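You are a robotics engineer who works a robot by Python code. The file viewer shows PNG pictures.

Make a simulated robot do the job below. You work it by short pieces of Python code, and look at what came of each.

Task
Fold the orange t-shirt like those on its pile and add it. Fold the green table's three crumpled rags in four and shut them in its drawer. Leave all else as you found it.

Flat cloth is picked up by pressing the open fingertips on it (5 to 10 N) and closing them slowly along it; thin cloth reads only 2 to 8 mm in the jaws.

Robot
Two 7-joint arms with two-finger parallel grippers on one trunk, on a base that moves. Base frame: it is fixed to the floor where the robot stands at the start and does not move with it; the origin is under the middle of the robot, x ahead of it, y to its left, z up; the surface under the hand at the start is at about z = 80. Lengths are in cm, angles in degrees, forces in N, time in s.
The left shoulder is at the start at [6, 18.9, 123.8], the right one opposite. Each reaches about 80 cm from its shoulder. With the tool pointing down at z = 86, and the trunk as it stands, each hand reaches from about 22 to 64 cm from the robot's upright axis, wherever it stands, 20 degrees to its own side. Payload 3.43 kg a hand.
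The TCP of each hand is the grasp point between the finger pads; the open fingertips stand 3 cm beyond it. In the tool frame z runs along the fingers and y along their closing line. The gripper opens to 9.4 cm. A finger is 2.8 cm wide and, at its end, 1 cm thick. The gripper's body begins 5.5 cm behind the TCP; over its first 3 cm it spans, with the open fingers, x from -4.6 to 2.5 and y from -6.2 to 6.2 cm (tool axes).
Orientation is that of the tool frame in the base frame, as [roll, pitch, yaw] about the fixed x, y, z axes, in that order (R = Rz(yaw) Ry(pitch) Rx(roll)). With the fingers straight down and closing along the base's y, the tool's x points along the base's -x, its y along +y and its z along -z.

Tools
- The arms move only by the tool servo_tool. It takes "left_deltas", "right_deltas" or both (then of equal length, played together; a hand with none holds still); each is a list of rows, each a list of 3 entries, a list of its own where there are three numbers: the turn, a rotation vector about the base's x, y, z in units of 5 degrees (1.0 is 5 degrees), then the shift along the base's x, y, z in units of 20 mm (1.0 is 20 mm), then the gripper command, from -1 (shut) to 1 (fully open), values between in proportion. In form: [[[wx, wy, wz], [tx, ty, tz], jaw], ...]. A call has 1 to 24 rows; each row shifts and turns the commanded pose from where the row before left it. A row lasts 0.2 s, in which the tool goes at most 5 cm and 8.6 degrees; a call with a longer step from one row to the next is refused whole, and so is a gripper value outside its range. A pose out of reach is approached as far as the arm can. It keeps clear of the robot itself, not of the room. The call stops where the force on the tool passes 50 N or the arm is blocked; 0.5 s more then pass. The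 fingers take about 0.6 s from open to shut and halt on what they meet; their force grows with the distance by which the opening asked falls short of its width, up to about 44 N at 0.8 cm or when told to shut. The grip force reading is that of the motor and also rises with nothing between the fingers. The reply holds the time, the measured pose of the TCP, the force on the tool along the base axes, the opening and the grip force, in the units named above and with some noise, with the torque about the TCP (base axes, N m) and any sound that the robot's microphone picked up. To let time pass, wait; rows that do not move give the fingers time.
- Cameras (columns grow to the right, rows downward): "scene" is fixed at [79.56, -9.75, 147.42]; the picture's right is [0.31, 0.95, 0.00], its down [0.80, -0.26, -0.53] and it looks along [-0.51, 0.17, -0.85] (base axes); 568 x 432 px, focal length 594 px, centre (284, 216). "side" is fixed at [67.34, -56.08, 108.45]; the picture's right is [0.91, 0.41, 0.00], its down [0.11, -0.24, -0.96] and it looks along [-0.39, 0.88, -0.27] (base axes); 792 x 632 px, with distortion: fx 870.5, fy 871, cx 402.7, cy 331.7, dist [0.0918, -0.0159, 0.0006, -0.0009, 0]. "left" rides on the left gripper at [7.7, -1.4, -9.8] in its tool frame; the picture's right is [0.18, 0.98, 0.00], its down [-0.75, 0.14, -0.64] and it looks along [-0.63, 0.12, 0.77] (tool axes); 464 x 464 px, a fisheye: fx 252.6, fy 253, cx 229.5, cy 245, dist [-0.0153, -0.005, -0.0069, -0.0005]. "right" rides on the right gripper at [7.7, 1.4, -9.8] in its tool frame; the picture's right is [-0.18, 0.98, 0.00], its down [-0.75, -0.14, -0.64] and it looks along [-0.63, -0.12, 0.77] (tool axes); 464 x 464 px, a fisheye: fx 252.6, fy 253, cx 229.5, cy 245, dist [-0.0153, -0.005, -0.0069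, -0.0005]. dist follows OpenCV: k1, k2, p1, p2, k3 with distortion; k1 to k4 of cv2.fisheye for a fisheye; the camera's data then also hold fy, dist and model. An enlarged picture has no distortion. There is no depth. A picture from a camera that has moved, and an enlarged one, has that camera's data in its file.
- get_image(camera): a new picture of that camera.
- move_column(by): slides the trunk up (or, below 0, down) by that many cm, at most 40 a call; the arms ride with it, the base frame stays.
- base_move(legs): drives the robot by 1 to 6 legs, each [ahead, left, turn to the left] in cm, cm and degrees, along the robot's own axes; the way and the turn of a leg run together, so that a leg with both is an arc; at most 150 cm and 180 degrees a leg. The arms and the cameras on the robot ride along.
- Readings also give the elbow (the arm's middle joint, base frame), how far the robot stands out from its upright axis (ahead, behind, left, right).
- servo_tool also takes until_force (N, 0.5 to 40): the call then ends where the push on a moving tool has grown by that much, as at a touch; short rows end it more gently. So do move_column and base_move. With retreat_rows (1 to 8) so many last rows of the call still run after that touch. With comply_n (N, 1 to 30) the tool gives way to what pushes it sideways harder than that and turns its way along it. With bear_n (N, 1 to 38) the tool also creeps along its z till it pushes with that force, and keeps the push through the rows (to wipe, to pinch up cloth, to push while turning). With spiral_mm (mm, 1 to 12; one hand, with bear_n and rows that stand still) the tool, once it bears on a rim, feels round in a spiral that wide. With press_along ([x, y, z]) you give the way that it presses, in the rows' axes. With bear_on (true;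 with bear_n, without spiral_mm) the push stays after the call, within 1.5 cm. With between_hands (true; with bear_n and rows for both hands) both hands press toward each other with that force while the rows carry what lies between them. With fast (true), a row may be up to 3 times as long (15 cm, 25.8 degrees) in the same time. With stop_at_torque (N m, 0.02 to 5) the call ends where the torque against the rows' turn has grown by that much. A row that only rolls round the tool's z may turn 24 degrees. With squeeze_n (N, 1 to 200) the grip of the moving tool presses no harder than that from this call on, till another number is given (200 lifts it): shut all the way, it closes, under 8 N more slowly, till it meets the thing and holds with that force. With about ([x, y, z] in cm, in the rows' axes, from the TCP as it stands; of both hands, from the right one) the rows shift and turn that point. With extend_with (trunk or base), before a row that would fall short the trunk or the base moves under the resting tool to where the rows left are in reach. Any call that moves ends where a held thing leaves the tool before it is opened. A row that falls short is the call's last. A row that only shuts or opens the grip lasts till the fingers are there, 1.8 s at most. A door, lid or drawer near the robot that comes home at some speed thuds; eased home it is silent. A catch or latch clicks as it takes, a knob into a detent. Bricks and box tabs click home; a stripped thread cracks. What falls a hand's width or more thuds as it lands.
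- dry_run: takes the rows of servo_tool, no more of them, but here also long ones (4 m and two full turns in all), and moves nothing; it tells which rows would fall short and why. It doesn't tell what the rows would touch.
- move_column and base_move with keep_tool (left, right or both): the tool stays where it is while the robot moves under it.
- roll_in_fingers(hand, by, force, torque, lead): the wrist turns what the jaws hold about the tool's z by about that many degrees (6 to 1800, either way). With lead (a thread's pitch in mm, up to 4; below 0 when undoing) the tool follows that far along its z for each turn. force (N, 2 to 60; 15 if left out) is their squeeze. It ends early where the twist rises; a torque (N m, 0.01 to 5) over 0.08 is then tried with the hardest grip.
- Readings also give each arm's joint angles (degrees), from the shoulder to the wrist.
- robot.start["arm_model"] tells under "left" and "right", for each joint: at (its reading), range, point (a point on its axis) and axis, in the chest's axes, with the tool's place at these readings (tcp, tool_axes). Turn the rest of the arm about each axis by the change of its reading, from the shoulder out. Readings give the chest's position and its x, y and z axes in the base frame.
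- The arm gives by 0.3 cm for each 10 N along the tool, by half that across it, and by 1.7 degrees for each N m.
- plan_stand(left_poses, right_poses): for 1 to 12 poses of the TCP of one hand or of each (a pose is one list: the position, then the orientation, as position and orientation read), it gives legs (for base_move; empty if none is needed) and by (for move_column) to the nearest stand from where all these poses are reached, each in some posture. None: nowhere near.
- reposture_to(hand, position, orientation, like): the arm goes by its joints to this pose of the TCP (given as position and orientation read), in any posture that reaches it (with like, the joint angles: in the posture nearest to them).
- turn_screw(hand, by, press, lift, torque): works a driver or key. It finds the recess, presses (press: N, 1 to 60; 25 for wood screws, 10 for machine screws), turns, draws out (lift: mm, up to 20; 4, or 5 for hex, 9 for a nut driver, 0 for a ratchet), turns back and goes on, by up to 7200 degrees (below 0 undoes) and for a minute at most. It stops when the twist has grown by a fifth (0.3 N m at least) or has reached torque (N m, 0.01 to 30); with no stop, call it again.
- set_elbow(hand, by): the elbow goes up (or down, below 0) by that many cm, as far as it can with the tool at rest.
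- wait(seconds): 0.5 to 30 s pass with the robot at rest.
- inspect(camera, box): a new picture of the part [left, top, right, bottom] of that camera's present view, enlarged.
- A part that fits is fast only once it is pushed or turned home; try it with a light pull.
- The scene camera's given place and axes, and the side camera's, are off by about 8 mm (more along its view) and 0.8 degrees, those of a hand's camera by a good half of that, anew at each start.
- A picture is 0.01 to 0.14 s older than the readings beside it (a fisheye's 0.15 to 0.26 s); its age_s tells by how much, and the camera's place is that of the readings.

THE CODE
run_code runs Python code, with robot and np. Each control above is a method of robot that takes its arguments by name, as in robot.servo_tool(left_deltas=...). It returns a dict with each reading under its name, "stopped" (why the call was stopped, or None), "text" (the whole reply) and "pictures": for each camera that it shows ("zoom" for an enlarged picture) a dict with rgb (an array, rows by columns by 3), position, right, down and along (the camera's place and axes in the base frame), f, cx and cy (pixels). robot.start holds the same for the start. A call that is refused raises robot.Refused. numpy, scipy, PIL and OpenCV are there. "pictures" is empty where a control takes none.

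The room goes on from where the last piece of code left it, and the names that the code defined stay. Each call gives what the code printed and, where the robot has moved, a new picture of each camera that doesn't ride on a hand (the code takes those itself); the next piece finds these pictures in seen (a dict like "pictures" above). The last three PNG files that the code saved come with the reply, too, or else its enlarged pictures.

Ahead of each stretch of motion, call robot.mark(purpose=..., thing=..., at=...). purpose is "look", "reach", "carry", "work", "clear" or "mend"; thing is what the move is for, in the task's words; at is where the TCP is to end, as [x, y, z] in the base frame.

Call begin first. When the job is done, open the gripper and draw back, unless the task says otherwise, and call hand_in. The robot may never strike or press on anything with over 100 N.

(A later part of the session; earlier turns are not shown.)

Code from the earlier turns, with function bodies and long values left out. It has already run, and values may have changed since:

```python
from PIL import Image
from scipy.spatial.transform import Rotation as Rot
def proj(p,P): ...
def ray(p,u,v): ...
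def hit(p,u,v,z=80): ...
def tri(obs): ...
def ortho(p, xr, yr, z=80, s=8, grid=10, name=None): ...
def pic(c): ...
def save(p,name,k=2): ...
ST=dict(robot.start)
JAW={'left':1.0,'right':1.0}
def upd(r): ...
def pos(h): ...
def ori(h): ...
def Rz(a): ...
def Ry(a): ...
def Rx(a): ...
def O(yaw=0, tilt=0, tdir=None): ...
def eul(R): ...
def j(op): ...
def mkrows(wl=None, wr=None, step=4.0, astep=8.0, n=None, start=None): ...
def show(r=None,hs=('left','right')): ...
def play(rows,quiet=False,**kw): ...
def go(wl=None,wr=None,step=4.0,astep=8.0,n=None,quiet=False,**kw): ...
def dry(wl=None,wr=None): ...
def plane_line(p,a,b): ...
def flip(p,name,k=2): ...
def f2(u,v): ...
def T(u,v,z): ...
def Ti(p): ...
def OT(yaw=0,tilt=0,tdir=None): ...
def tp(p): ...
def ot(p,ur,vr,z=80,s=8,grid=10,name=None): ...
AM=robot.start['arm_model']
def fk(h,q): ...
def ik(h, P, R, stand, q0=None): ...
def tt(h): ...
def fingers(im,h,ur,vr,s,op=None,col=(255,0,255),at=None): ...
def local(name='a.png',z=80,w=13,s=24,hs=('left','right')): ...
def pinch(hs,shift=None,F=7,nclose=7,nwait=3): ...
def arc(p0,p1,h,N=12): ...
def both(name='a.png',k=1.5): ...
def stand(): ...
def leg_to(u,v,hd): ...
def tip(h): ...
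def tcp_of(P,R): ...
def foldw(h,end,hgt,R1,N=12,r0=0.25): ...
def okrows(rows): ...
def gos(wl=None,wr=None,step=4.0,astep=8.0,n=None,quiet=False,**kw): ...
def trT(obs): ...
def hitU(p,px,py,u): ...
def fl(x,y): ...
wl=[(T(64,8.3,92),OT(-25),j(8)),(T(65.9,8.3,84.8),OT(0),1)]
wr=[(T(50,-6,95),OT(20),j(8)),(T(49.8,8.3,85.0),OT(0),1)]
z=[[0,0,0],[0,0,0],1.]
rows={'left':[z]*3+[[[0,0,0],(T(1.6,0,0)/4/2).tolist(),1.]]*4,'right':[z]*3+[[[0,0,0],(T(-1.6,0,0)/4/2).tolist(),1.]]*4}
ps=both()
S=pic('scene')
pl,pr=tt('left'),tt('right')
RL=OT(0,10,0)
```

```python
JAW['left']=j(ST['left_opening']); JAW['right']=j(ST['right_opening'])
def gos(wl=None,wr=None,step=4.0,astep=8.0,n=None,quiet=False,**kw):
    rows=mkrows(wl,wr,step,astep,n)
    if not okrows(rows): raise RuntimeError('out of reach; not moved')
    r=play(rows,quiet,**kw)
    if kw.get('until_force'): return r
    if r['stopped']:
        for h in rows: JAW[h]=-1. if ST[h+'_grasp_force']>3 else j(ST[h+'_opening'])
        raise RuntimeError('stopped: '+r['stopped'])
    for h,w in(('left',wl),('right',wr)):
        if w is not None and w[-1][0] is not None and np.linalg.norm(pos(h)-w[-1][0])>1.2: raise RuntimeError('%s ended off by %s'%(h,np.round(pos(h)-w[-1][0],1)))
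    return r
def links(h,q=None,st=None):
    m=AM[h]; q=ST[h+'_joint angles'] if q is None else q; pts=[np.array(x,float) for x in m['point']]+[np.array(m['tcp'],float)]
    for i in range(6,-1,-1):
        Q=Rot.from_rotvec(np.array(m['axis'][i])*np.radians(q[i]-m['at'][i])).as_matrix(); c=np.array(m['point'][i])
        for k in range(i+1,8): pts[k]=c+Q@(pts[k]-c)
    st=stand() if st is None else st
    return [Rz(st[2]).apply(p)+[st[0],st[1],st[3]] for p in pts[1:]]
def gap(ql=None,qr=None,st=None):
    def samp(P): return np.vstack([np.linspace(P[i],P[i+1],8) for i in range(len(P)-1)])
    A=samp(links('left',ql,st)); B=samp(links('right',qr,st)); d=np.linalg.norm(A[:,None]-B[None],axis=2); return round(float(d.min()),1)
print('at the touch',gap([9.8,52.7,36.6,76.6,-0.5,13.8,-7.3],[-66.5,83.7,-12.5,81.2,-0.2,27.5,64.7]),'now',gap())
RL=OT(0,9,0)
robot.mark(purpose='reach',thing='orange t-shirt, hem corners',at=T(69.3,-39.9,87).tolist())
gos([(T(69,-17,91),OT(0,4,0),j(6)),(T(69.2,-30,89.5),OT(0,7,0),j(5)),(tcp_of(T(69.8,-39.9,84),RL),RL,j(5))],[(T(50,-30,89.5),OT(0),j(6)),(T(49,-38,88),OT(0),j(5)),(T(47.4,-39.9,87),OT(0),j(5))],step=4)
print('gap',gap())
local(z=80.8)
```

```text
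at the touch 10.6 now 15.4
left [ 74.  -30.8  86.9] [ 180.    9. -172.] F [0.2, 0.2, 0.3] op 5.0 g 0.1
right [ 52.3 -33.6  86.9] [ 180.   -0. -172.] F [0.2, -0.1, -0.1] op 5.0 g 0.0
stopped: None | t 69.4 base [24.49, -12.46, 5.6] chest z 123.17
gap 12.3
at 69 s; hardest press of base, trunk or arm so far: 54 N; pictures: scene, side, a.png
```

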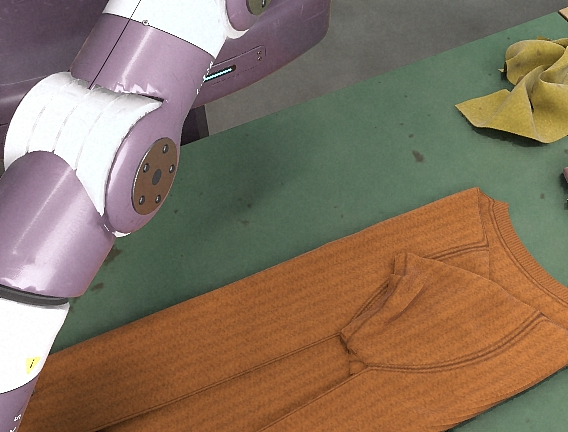

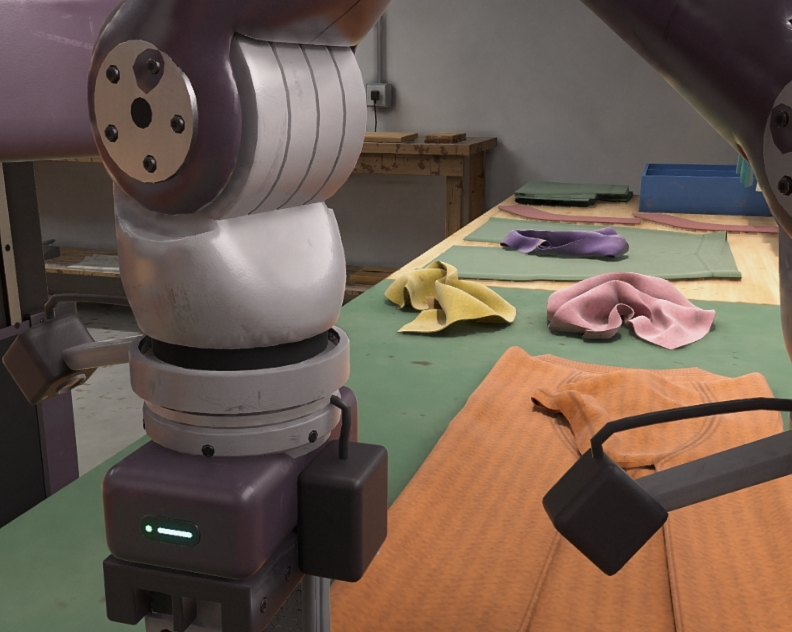

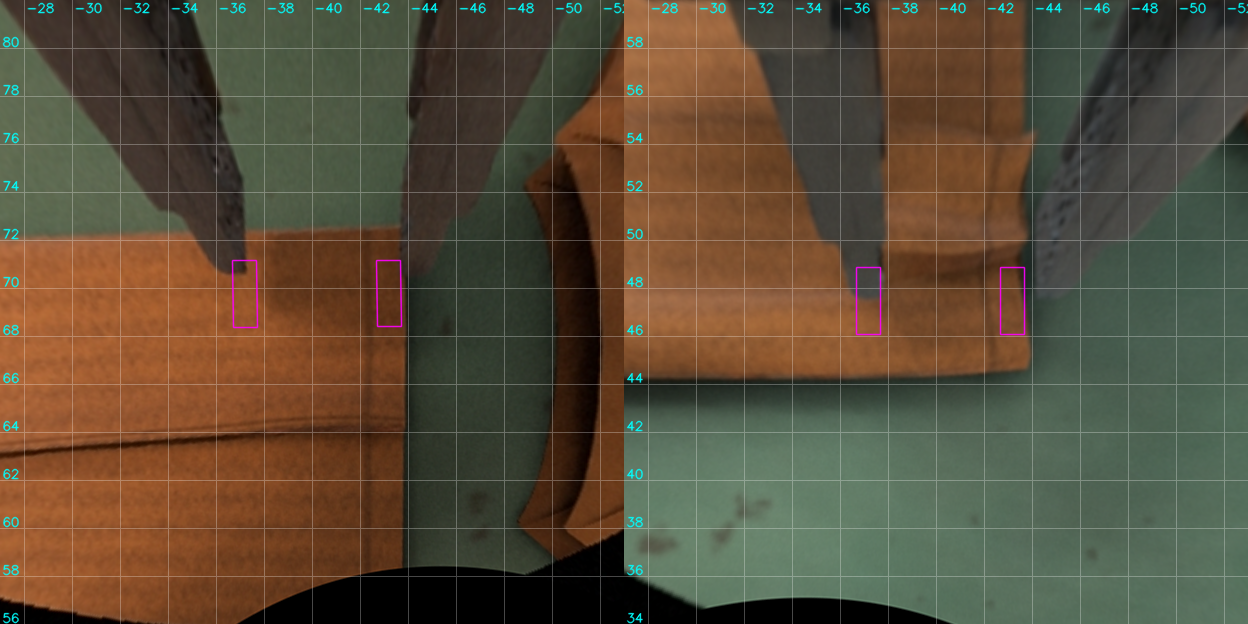

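```python
def gapat(ql=None,qr=None,st=None):
    def samp(P): return np.vstack([np.linspace(P[i],P[i+1],8) for i in range(len(P)-1)])
    A=samp(links('left',ql,st)); B=samp(links('right',qr,st)); d=np.linalg.norm(A[:,None]-B[None],axis=2); i,k=np.unravel_index(d.argmin(),d.shape)
    return round(float(d.min()),1),round(i/8,1),np.round(A[i]),round(k/8,1),np.round(B[k])
print(gapat(),ST['left_joint angles'],ST['right_joint angles'])
print(np.round(links('left')),np.round(links('right')))
def plan_gap(PL,RL,PR,RR,st):
    el,ql=ik('left',tcp_of(PL,RL),RL,st,ST['left_joint angles']); er,qr=ik('right',tcp_of(PR,RR),RR,st,ST['right_joint angles'])
    return el,er,gapat(ql,qr,st)
st=stand()
for tl in(9,6,4): print(tl,plan_gap(T(70,-40,80.8),OT(0,tl,0),T(47.2,-40,80.8),OT(0),st))
print(plan_gap(T(70,-37.6,80.8),OT(0,6,0),T(47.2,-37.6,80.8),OT(0),st))
print(plan_gap(T(70,-31.5,99),OT(0,4,0),T(47.2,-31.5,99),OT(0),st))
print(plan_gap(T(70,16.3,83.5),OT(0,10,-90),T(47.2,16.3,83.5),OT(0),(19,30,0,123.2)))
```

```text
(12.3, np.float64(3.4), array([ 60., -33., 112.]), np.float64(3.5), array([ 51., -41., 115.])) [-47.6, 95.6, -2.2, 25.4, -8.6, 55.9, 54.2] [13.7, 56.8, 16.4, 133.7, -0.4, -27.0, -15.4]
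[[ 29.   3. 123.]
 [ 39.  -9. 122.]
 [ 49. -21. 117.]
 [ 56. -28. 116.]
 [ 66. -40. 107.]
 [ 67. -40. 100.]
 [ 69. -40.  87.]] [[ 28. -35. 123.]
 [ 41. -38. 132.]
 [ 56. -43. 133.]
 [ 55. -42. 124.]
 [ 47. -40. 108.]
 [ 47. -40. 101.]
 [ 48. -40.  87.]]
9 (0.6, 0.0, (12.9, np.float64(3.4), array([ 60., -32., 109.]), np.float64(3.5), array([ 51., -41., 111.])))
6 (1.2, 0.0, (13.6, np.float64(3.4), array([ 61., -32., 109.]), np.float64(3.4), array([ 52., -42., 113.])))
4 (1.6, 0.0, (13.4, np.float64(3.4), array([ 61., -32., 110.]), np.float64(3.4), array([ 52., -42., 113.])))
(0.1, 0.0, (11.6, np.float64(3.2), array([ 60., -30., 111.]), np.float64(3.4), array([ 52., -39., 113.])))
(0.1, 0.0, (14.4, np.float64(2.8), array([ 57., -21., 134.]), np.float64(3.4), array([ 47., -32., 133.])))
(1.3, 0.0, (12.4, np.float64(2.8), array([ 58.,  28., 118.]), np.float64(3.1), array([ 53.,  18., 122.])))
at 69 s; hardest press of base, trunk or arm so far: 54 N; pictures: none, as the robot has not moved
```

```python
robot.mark(purpose='reach',thing='orange t-shirt, hem corners',at=T(69.3,-40.1,84).tolist())
r=upd(robot.set_elbow(hand='right',by=8)); print(r['stopped'],gapat(),ST['right_joint angles'])
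RL=OT(0,11,0)
gos([(tcp_of(T(69.7,-40.2,81.5),RL),RL)],[(T(47.2,-40.1,84.6),OT(0))],n=3)
print(gapat())
```

```text
None (12.3, np.float64(3.4), array([ 60., -33., 112.]), np.float64(3.5), array([ 51., -41., 115.])) [13.7, 56.8, 16.4, 133.7, -0.4, -26.9, -15.4]
left [ 73.8 -30.7  84.5] [ 180.   11. -172.] F [-0.5, 0.3, 0.1] op 5.0 g 0.2
right [ 52.  -33.6  84.6] [ 180.    0. -172.] F [0.1, -0.3, -0.1] op 5.0 g 0.1
stopped: None | t 72.3 base [24.49, -12.46, 5.6] chest z 123.17
(12.0, np.float64(3.4), array([ 59., -33., 110.]), np.float64(3.5), array([ 51., -41., 112.]))
at 72 s; hardest press of base, trunk or arm so far: 54 N; pictures: scene, side
```

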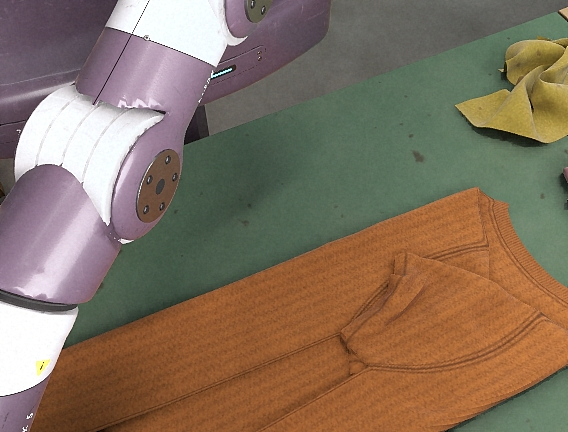

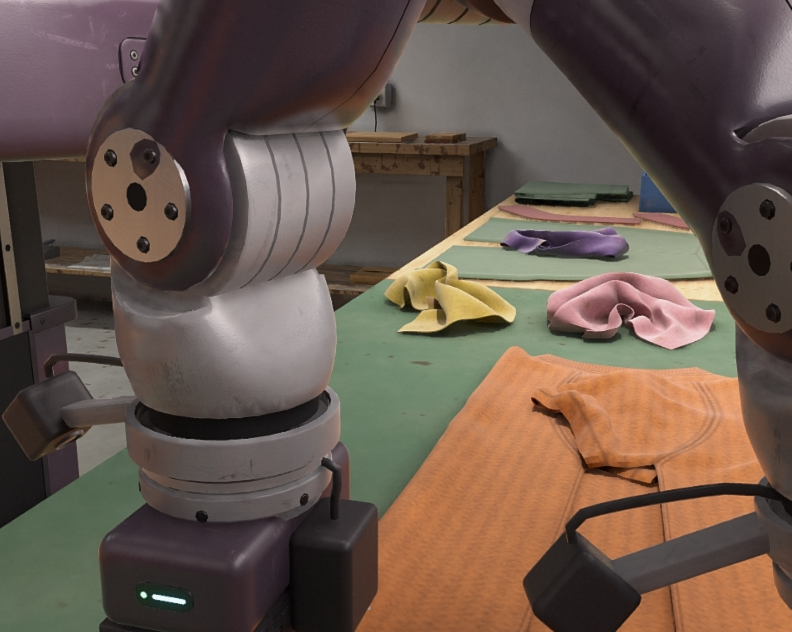

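```python
r=pinch(('left','right'),None,F=7,nclose=8)
print(gapat())
a=robot.inspect(camera='left',box=[150,120,310,260])['pictures']['zoom']
b=robot.inspect(camera='right',box=[140,120,300,260])['pictures']['zoom']
Image.fromarray(np.hstack([a['rgb'],b['rgb']])).resize((1392,696),Image.LANCZOS).save('a.png')
S=pic('scene'); ot(S,(38,80),(-40,32),z=81,s=14,grid=5,name='b.png')
```

```text
left [ 74.  -30.7  83.9] [-180.   11. -172.] F [-0.7, 0.8, 6.9] op 0.81 g 15.9
right [ 52.  -33.6  83.6] [ 180.    0. -172.] F [0.2, 0.6, 9.2] op 0.22 g 44.2
stopped: None | t 80.5 base [24.49, -12.46, 5.6] chest z 123.18
(12.1, np.float64(3.4), array([ 59., -33., 109.]), np.float64(3.5), array([ 51., -41., 111.]))
at 81 s; hardest press of base, trunk or arm so far: 54 N; pictures: scene, side, a.png, b.png
```

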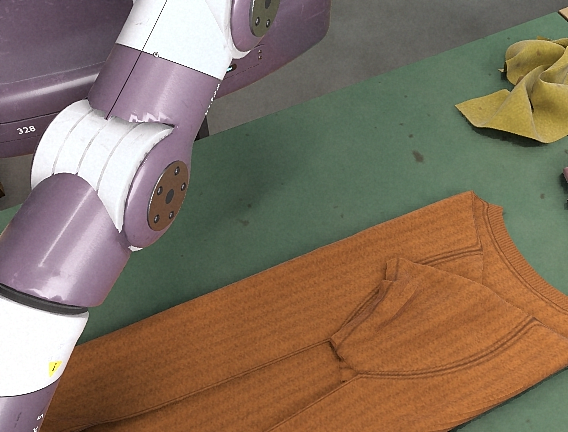

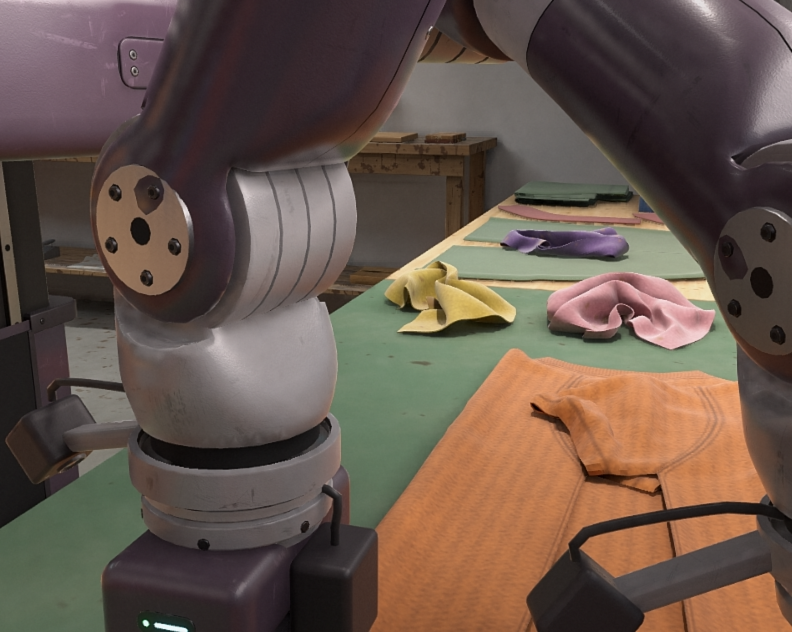

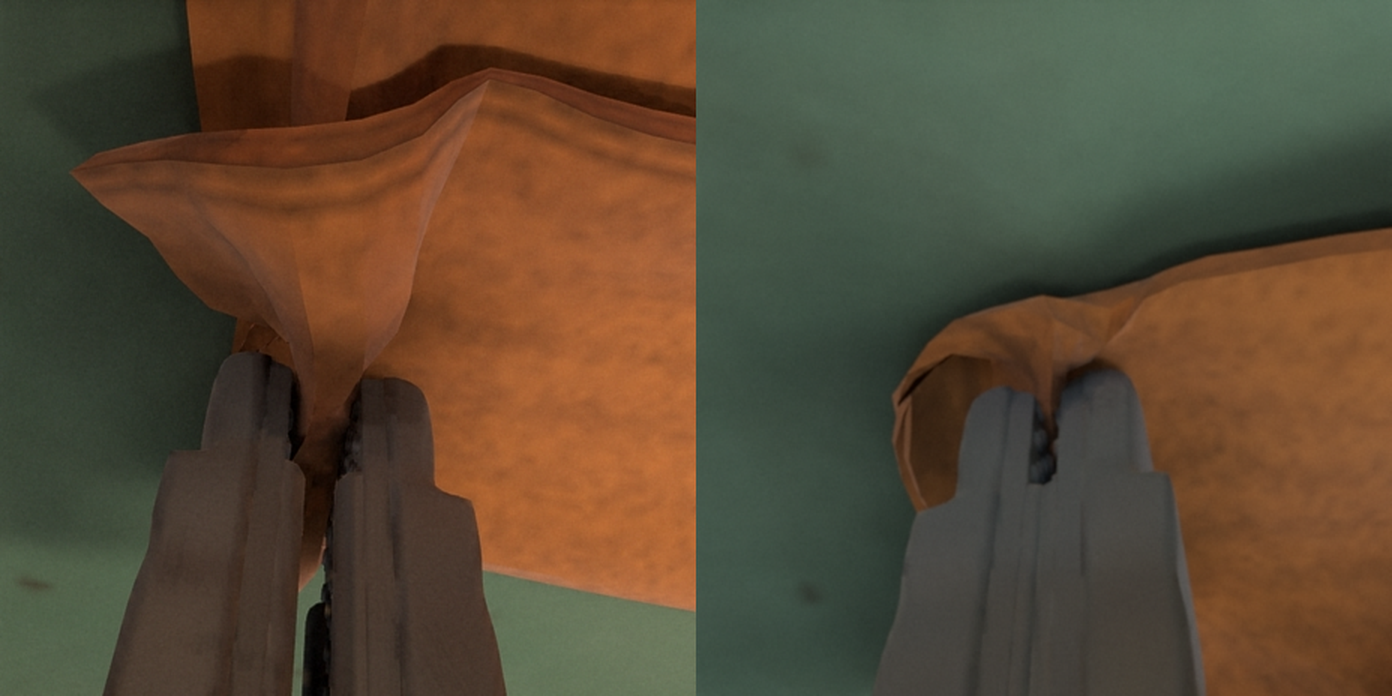

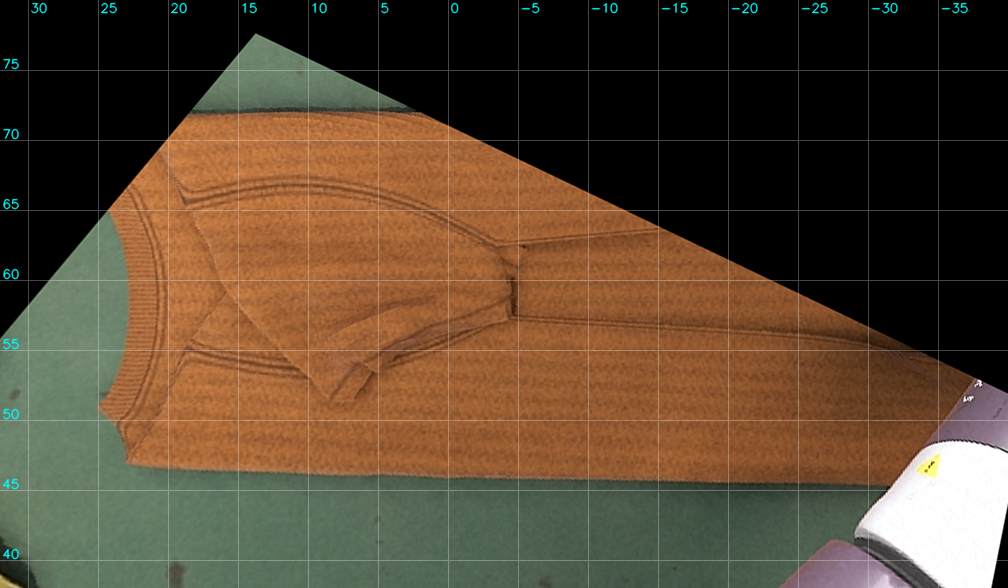

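```python
robot.mark(purpose='work',thing='orange t-shirt: fold the hem up to the collar',at=T(69.7,15,86.5).tolist())
RL=OT(0,10,0)
gos([(tcp_of(T(69.8,-39.2,87.5),RL),RL)],[(T(47.2,-39.2,90.5),OT(0))],n=4)
print(gapat())
ps=both()
```

```text
left [ 73.8 -29.8  90.1] [ 180.   10. -173.] F [-0.6, 0.5, -0.2] op 0.81 g 16.2
right [ 51.9 -32.6  90.2] [ 180.    0. -173.] F [0.0, -0.2, -0.6] op 0.22 g 44.8
stopped: None | t 82.5 base [24.49, -12.46, 5.6] chest z 123.06
(11.7, np.float64(3.2), array([ 59., -31., 119.]), np.float64(3.4), array([ 51., -40., 121.]))
at 83 s; hardest press of base, trunk or arm so far: 54 N; pictures: scene, side, a.png
```

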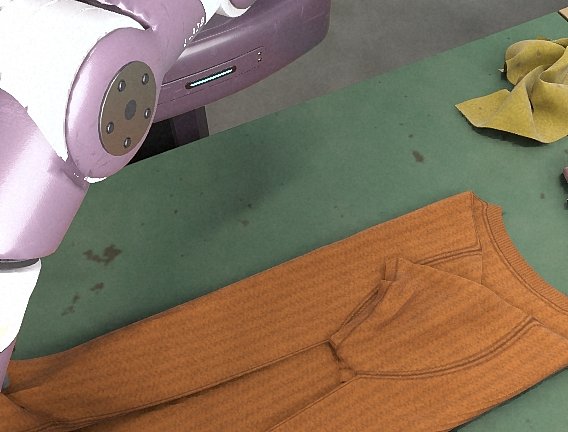

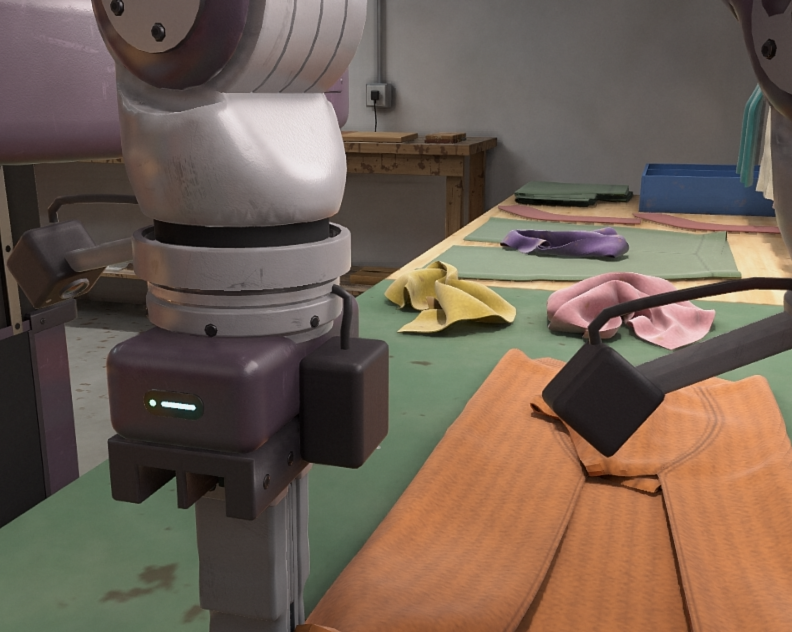

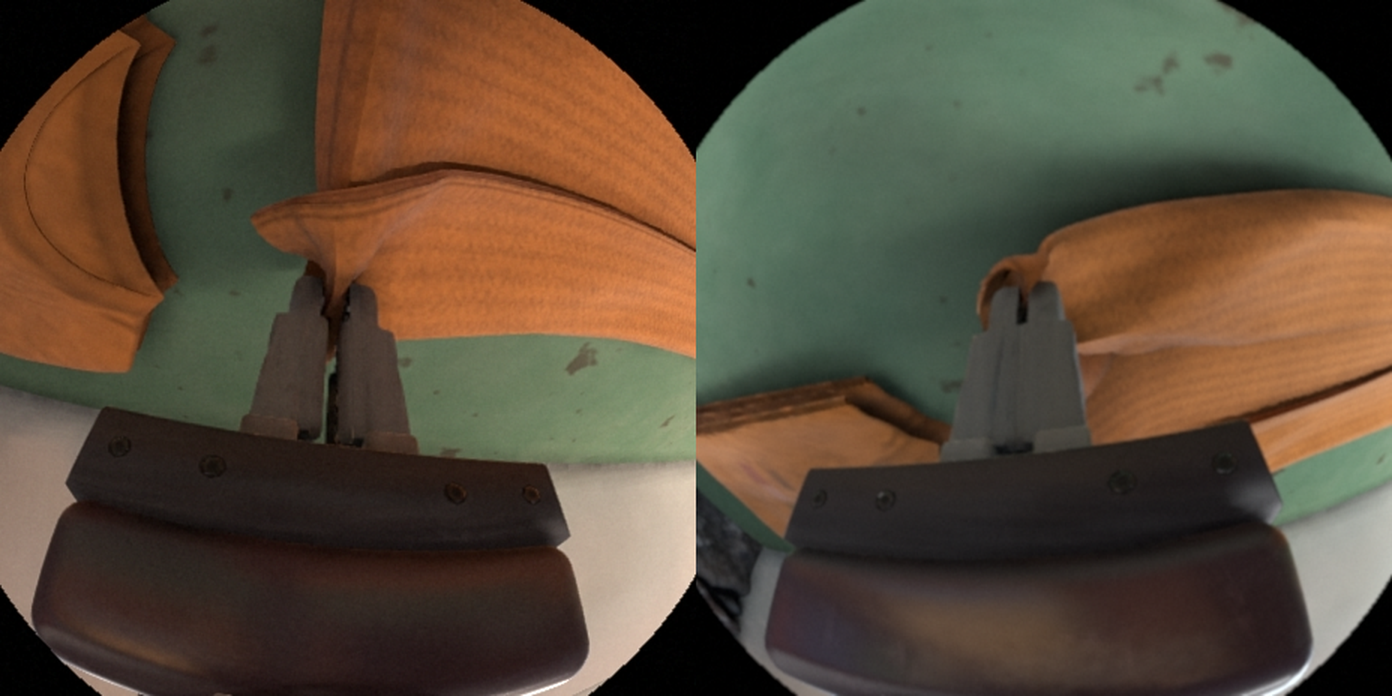

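```python
r=upd(robot.move_column(by=13)); show(r); print(gapat())
S=pic('scene'); ot(S,(38,80),(-40,32),z=81,s=14,grid=5,name='b.png'); ps=both()
```

```text
left [ 73.8 -29.8 103. ] [ 180.   10. -173.] F [-0.7, 0.5, -0.3] op 0.81 g 16.4
right [ 51.9 -32.6 103.2] [ 180.    0. -173.] F [0.1, 0.1, -0.5] op 0.22 g 44.0
stopped: None | t 85.4 base [24.49, -12.46, 5.6] chest z 136.17
(11.7, np.float64(3.2), array([ 59., -31., 131.]), np.float64(3.4), array([ 51., -40., 133.]))
at 86 s; hardest press of base, trunk or arm so far: 54 N; pictures: scene, side, b.png, a.png
```

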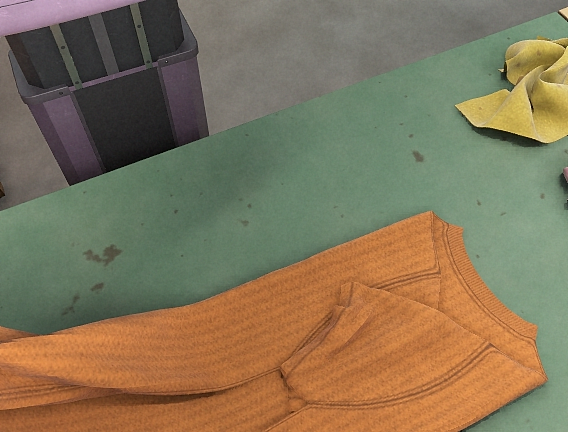

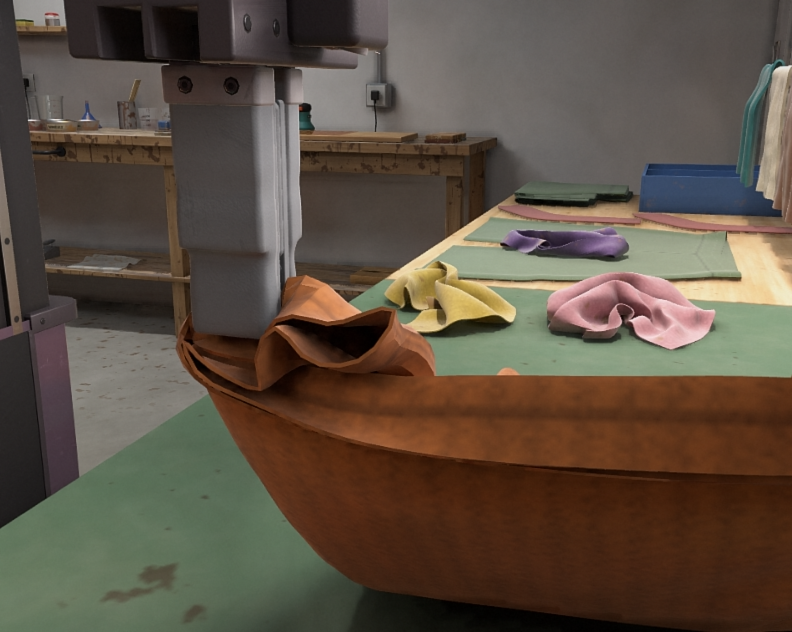

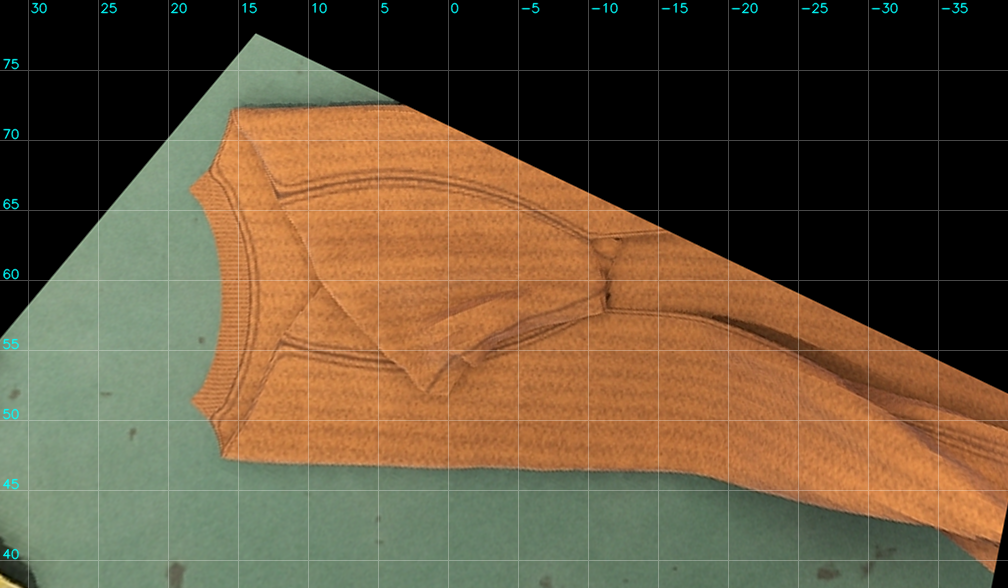

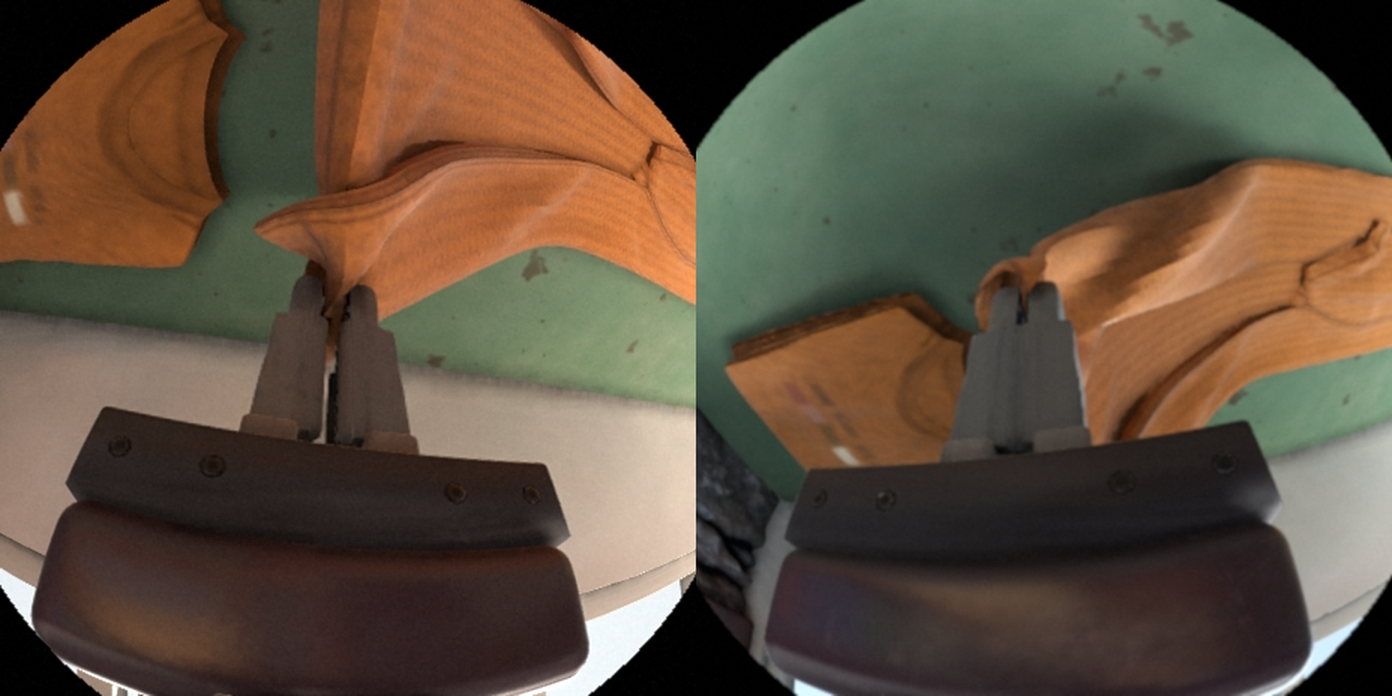

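```python
robot.mark(purpose='work',thing='orange t-shirt: fold the hem up to the collar',at=T(69.7,8.4,86.5).tolist())
s=stand()
r=upd(robot.base_move(legs=[leg_to(s[0]-0.5,s[1]+22,s[2]),[-1.7-0.65-0.35,19,0]][:1]+[[-3.3,18.9,0]])); show(r); print(stand(),tt('left'),tt('right'))
assert not r['stopped']
r=upd(robot.move_column(by=-12)); show(r); print(gapat())
S=pic('scene'); ot(S,(38,80),(-40,32),z=81,s=14,grid=5,name='b.png'); ps=both()
```

```text
left [ 65.3  10.6 103.1] [ 180.   10. -173.] F [-0.5, 0.1, 0.0] op 0.81 g 16.2
right [ 43.4   7.8 103.3] [-180.    0. -173.] F [0.2, -0.1, -0.4] op 0.22 g 43.7
stopped: None | t 88.9 base [15.84, 27.94, 5.1] chest z 136.2
[ 19.35138841  25.63343454  -2.4        136.2       ] [ 66.14136784   2.03422216 103.12      ] [ 44.01106927   2.10339757 103.29      ]
left [65.2 10.5 91.2] [ 180.   10. -173.] F [-0.6, 0.3, 0.2] op 0.81 g 15.9
right [43.3  7.7 91.3] [ 180.    0. -173.] F [-0.2, -0.2, -0.3] op 0.22 g 43.9
stopped: None | t 90.9 base [15.84, 27.93, 5.0] chest z 124.15
(11.8, np.float64(3.2), array([ 55.,  10., 120.]), np.float64(3.4), array([ 48.,   1., 122.]))
at 91 s; hardest press of base, trunk or arm so far: 54 N; pictures: scene, side, b.png, a.png
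```

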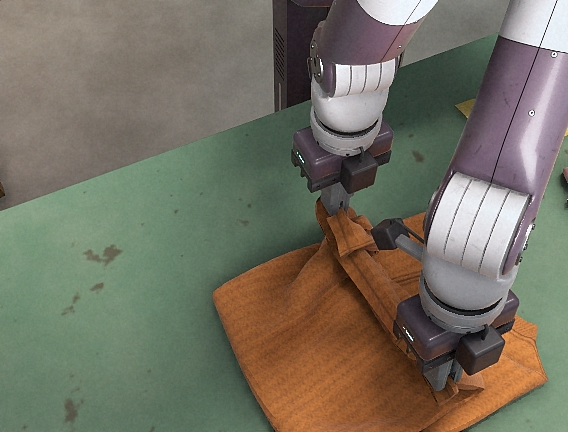

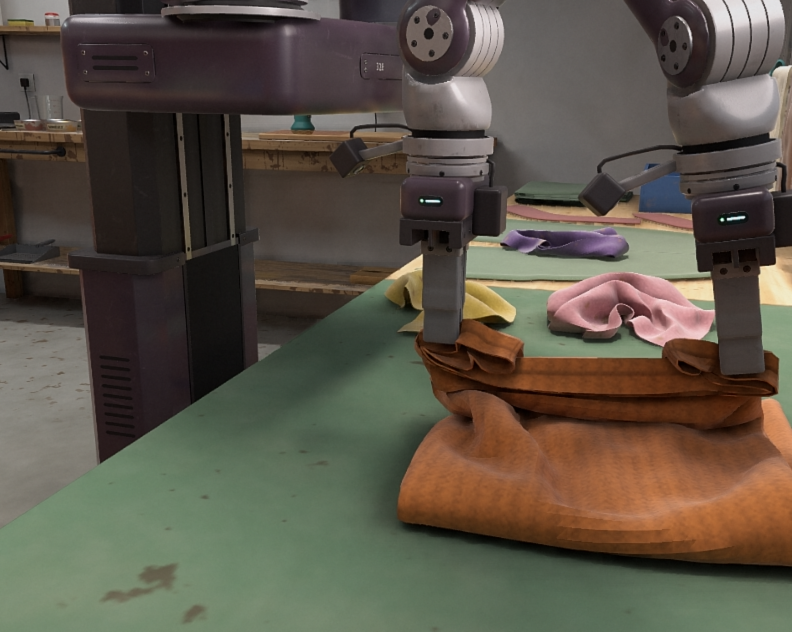

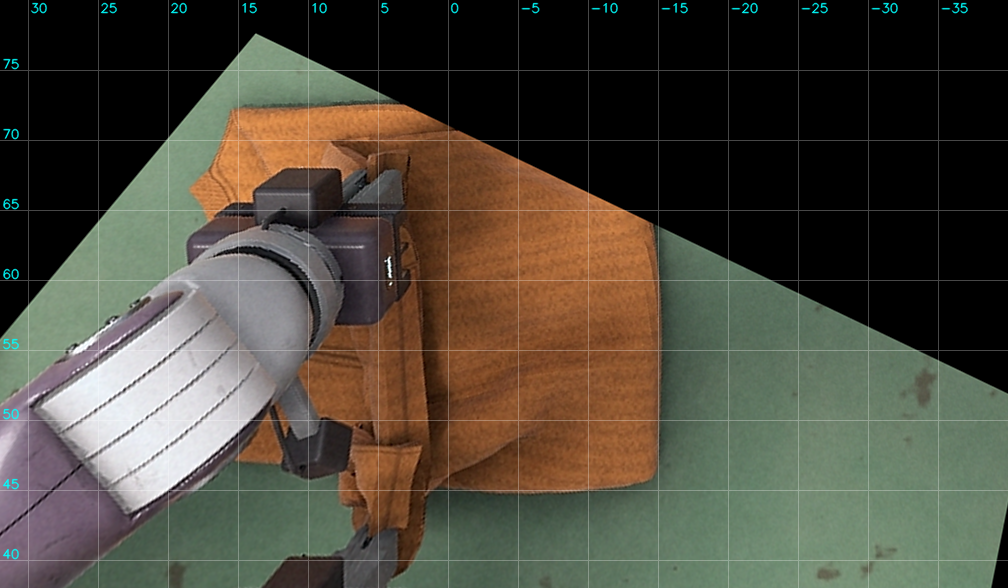

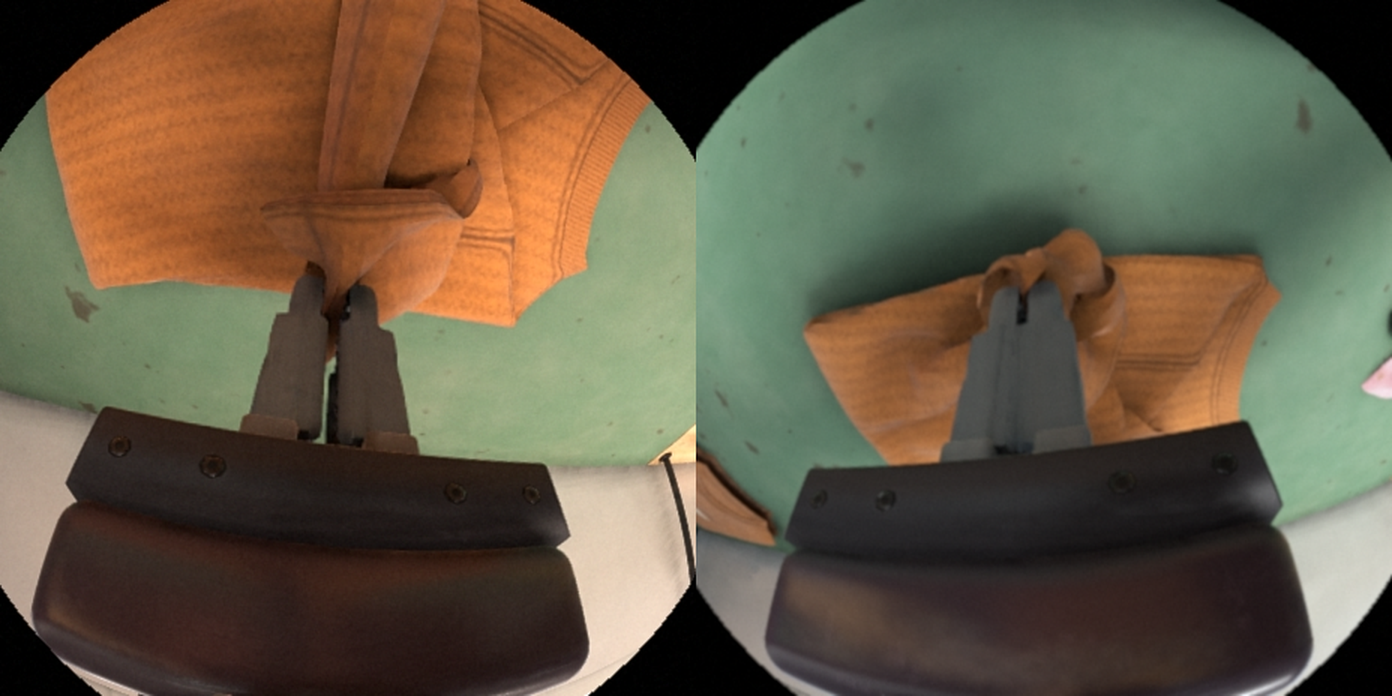

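```python
robot.mark(purpose='mend',thing='orange t-shirt: roll the crease back by 3 cm',at=T(66,-12,105).tolist())
r=upd(robot.move_column(by=14)); assert not r['stopped']
r=upd(robot.base_move(legs=[[2.2,-14,0]])); show(r); print(stand(),tt('left'),tt('right'))
S=pic('scene'); ot(S,(38,80),(-40,32),z=81,s=14,grid=5,name='b.png'); ps=both()
```

```text
left [ 68.8  -3.1 105. ] [ 180.   10. -173.] F [-0.8, 0.1, 0.0] op 0.81 g 15.7
right [ 46.9  -5.9 105.2] [ 180.    0. -173.] F [0.0, 0.0, -0.2] op 0.22 g 44.1
stopped: None | t 95.3 base [19.39, 14.47, 5.2] chest z 138.11
[ 21.11282986  11.81530428  -2.3        138.11      ] [ 67.80808053 -12.04376665 105.04      ] [ 45.73388051 -11.9315453  105.22      ]
at 95 s; hardest press of base, trunk or arm so far: 54 N; pictures: scene, side, b.png, a.png
```

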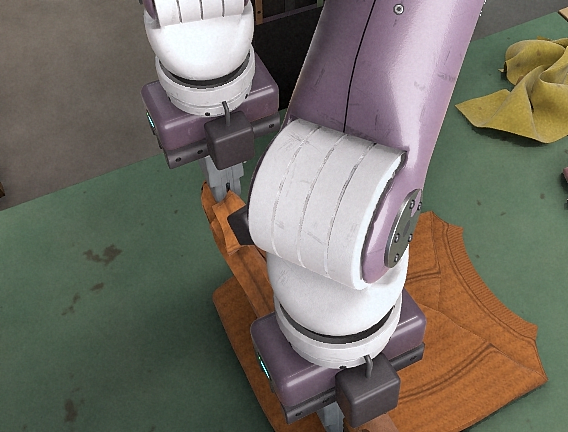

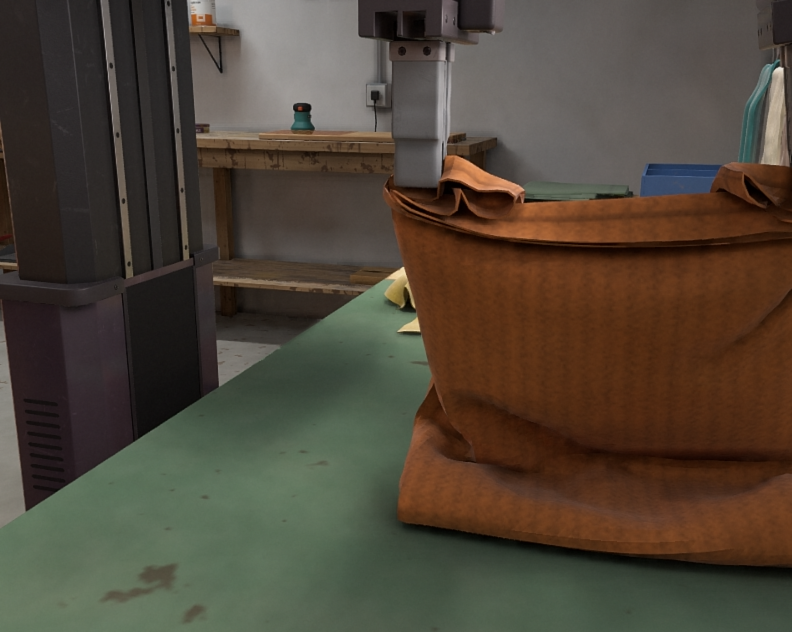

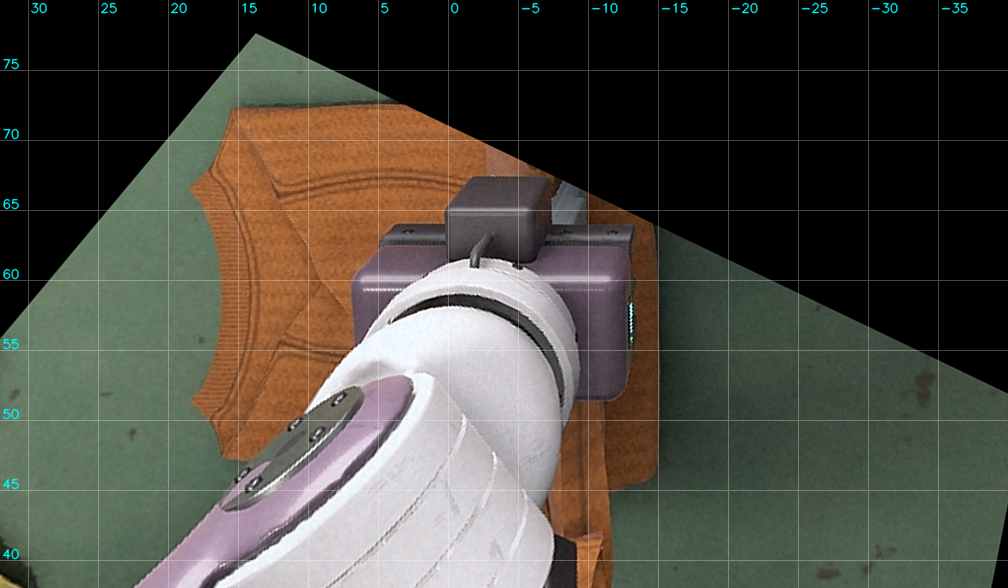

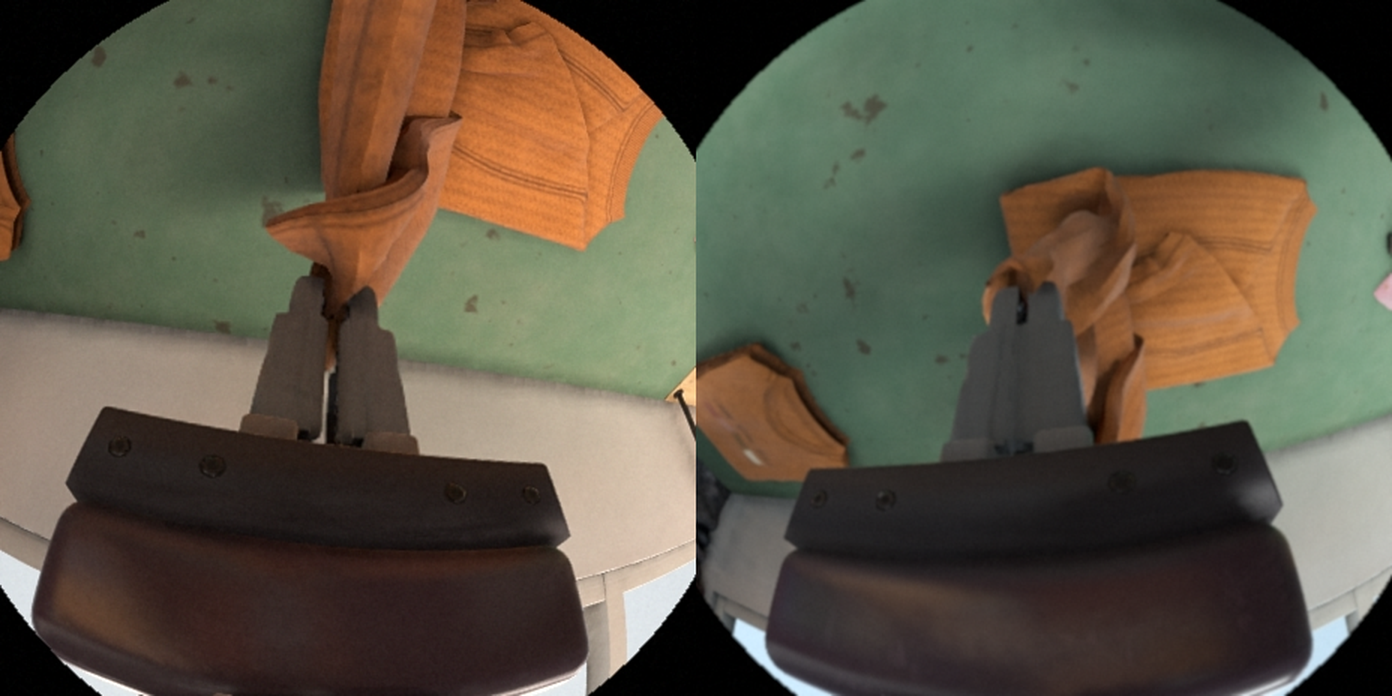

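```python
robot.mark(purpose='mend',thing='orange t-shirt: open the crease',at=T(69.5,-38,105).tolist())
s=stand()
r=upd(robot.base_move(legs=[leg_to(22.4,s[1]-26,-2)])); show(r); print(stand(),tt('left'),tt('right'))
S=pic('scene'); ot(S,(38,80),(-40,32),z=81,s=14,grid=5,name='b.png'); ps=both()
```

```text
left [ 73.7 -28.2 105. ] [ 180.   10. -172.] F [-0.8, 0.5, 0.1] op 0.81 g 16.2
right [ 51.8 -31.2 105.2] [-180.    0. -172.] F [0.3, -0.3, -0.3] op 0.22 g 44.2
stopped: None | t 98.0 base [24.23, -11.4, 5.7] chest z 138.09
[ 22.5347104  -14.46512106  -1.8        138.09      ] [ 69.40378316 -37.54017292 105.03      ] [ 47.34052517 -37.6512905  105.22      ]
at 98 s; hardest press of base, trunk or arm so far: 54 N; pictures: scene, side, b.png, a.png
```

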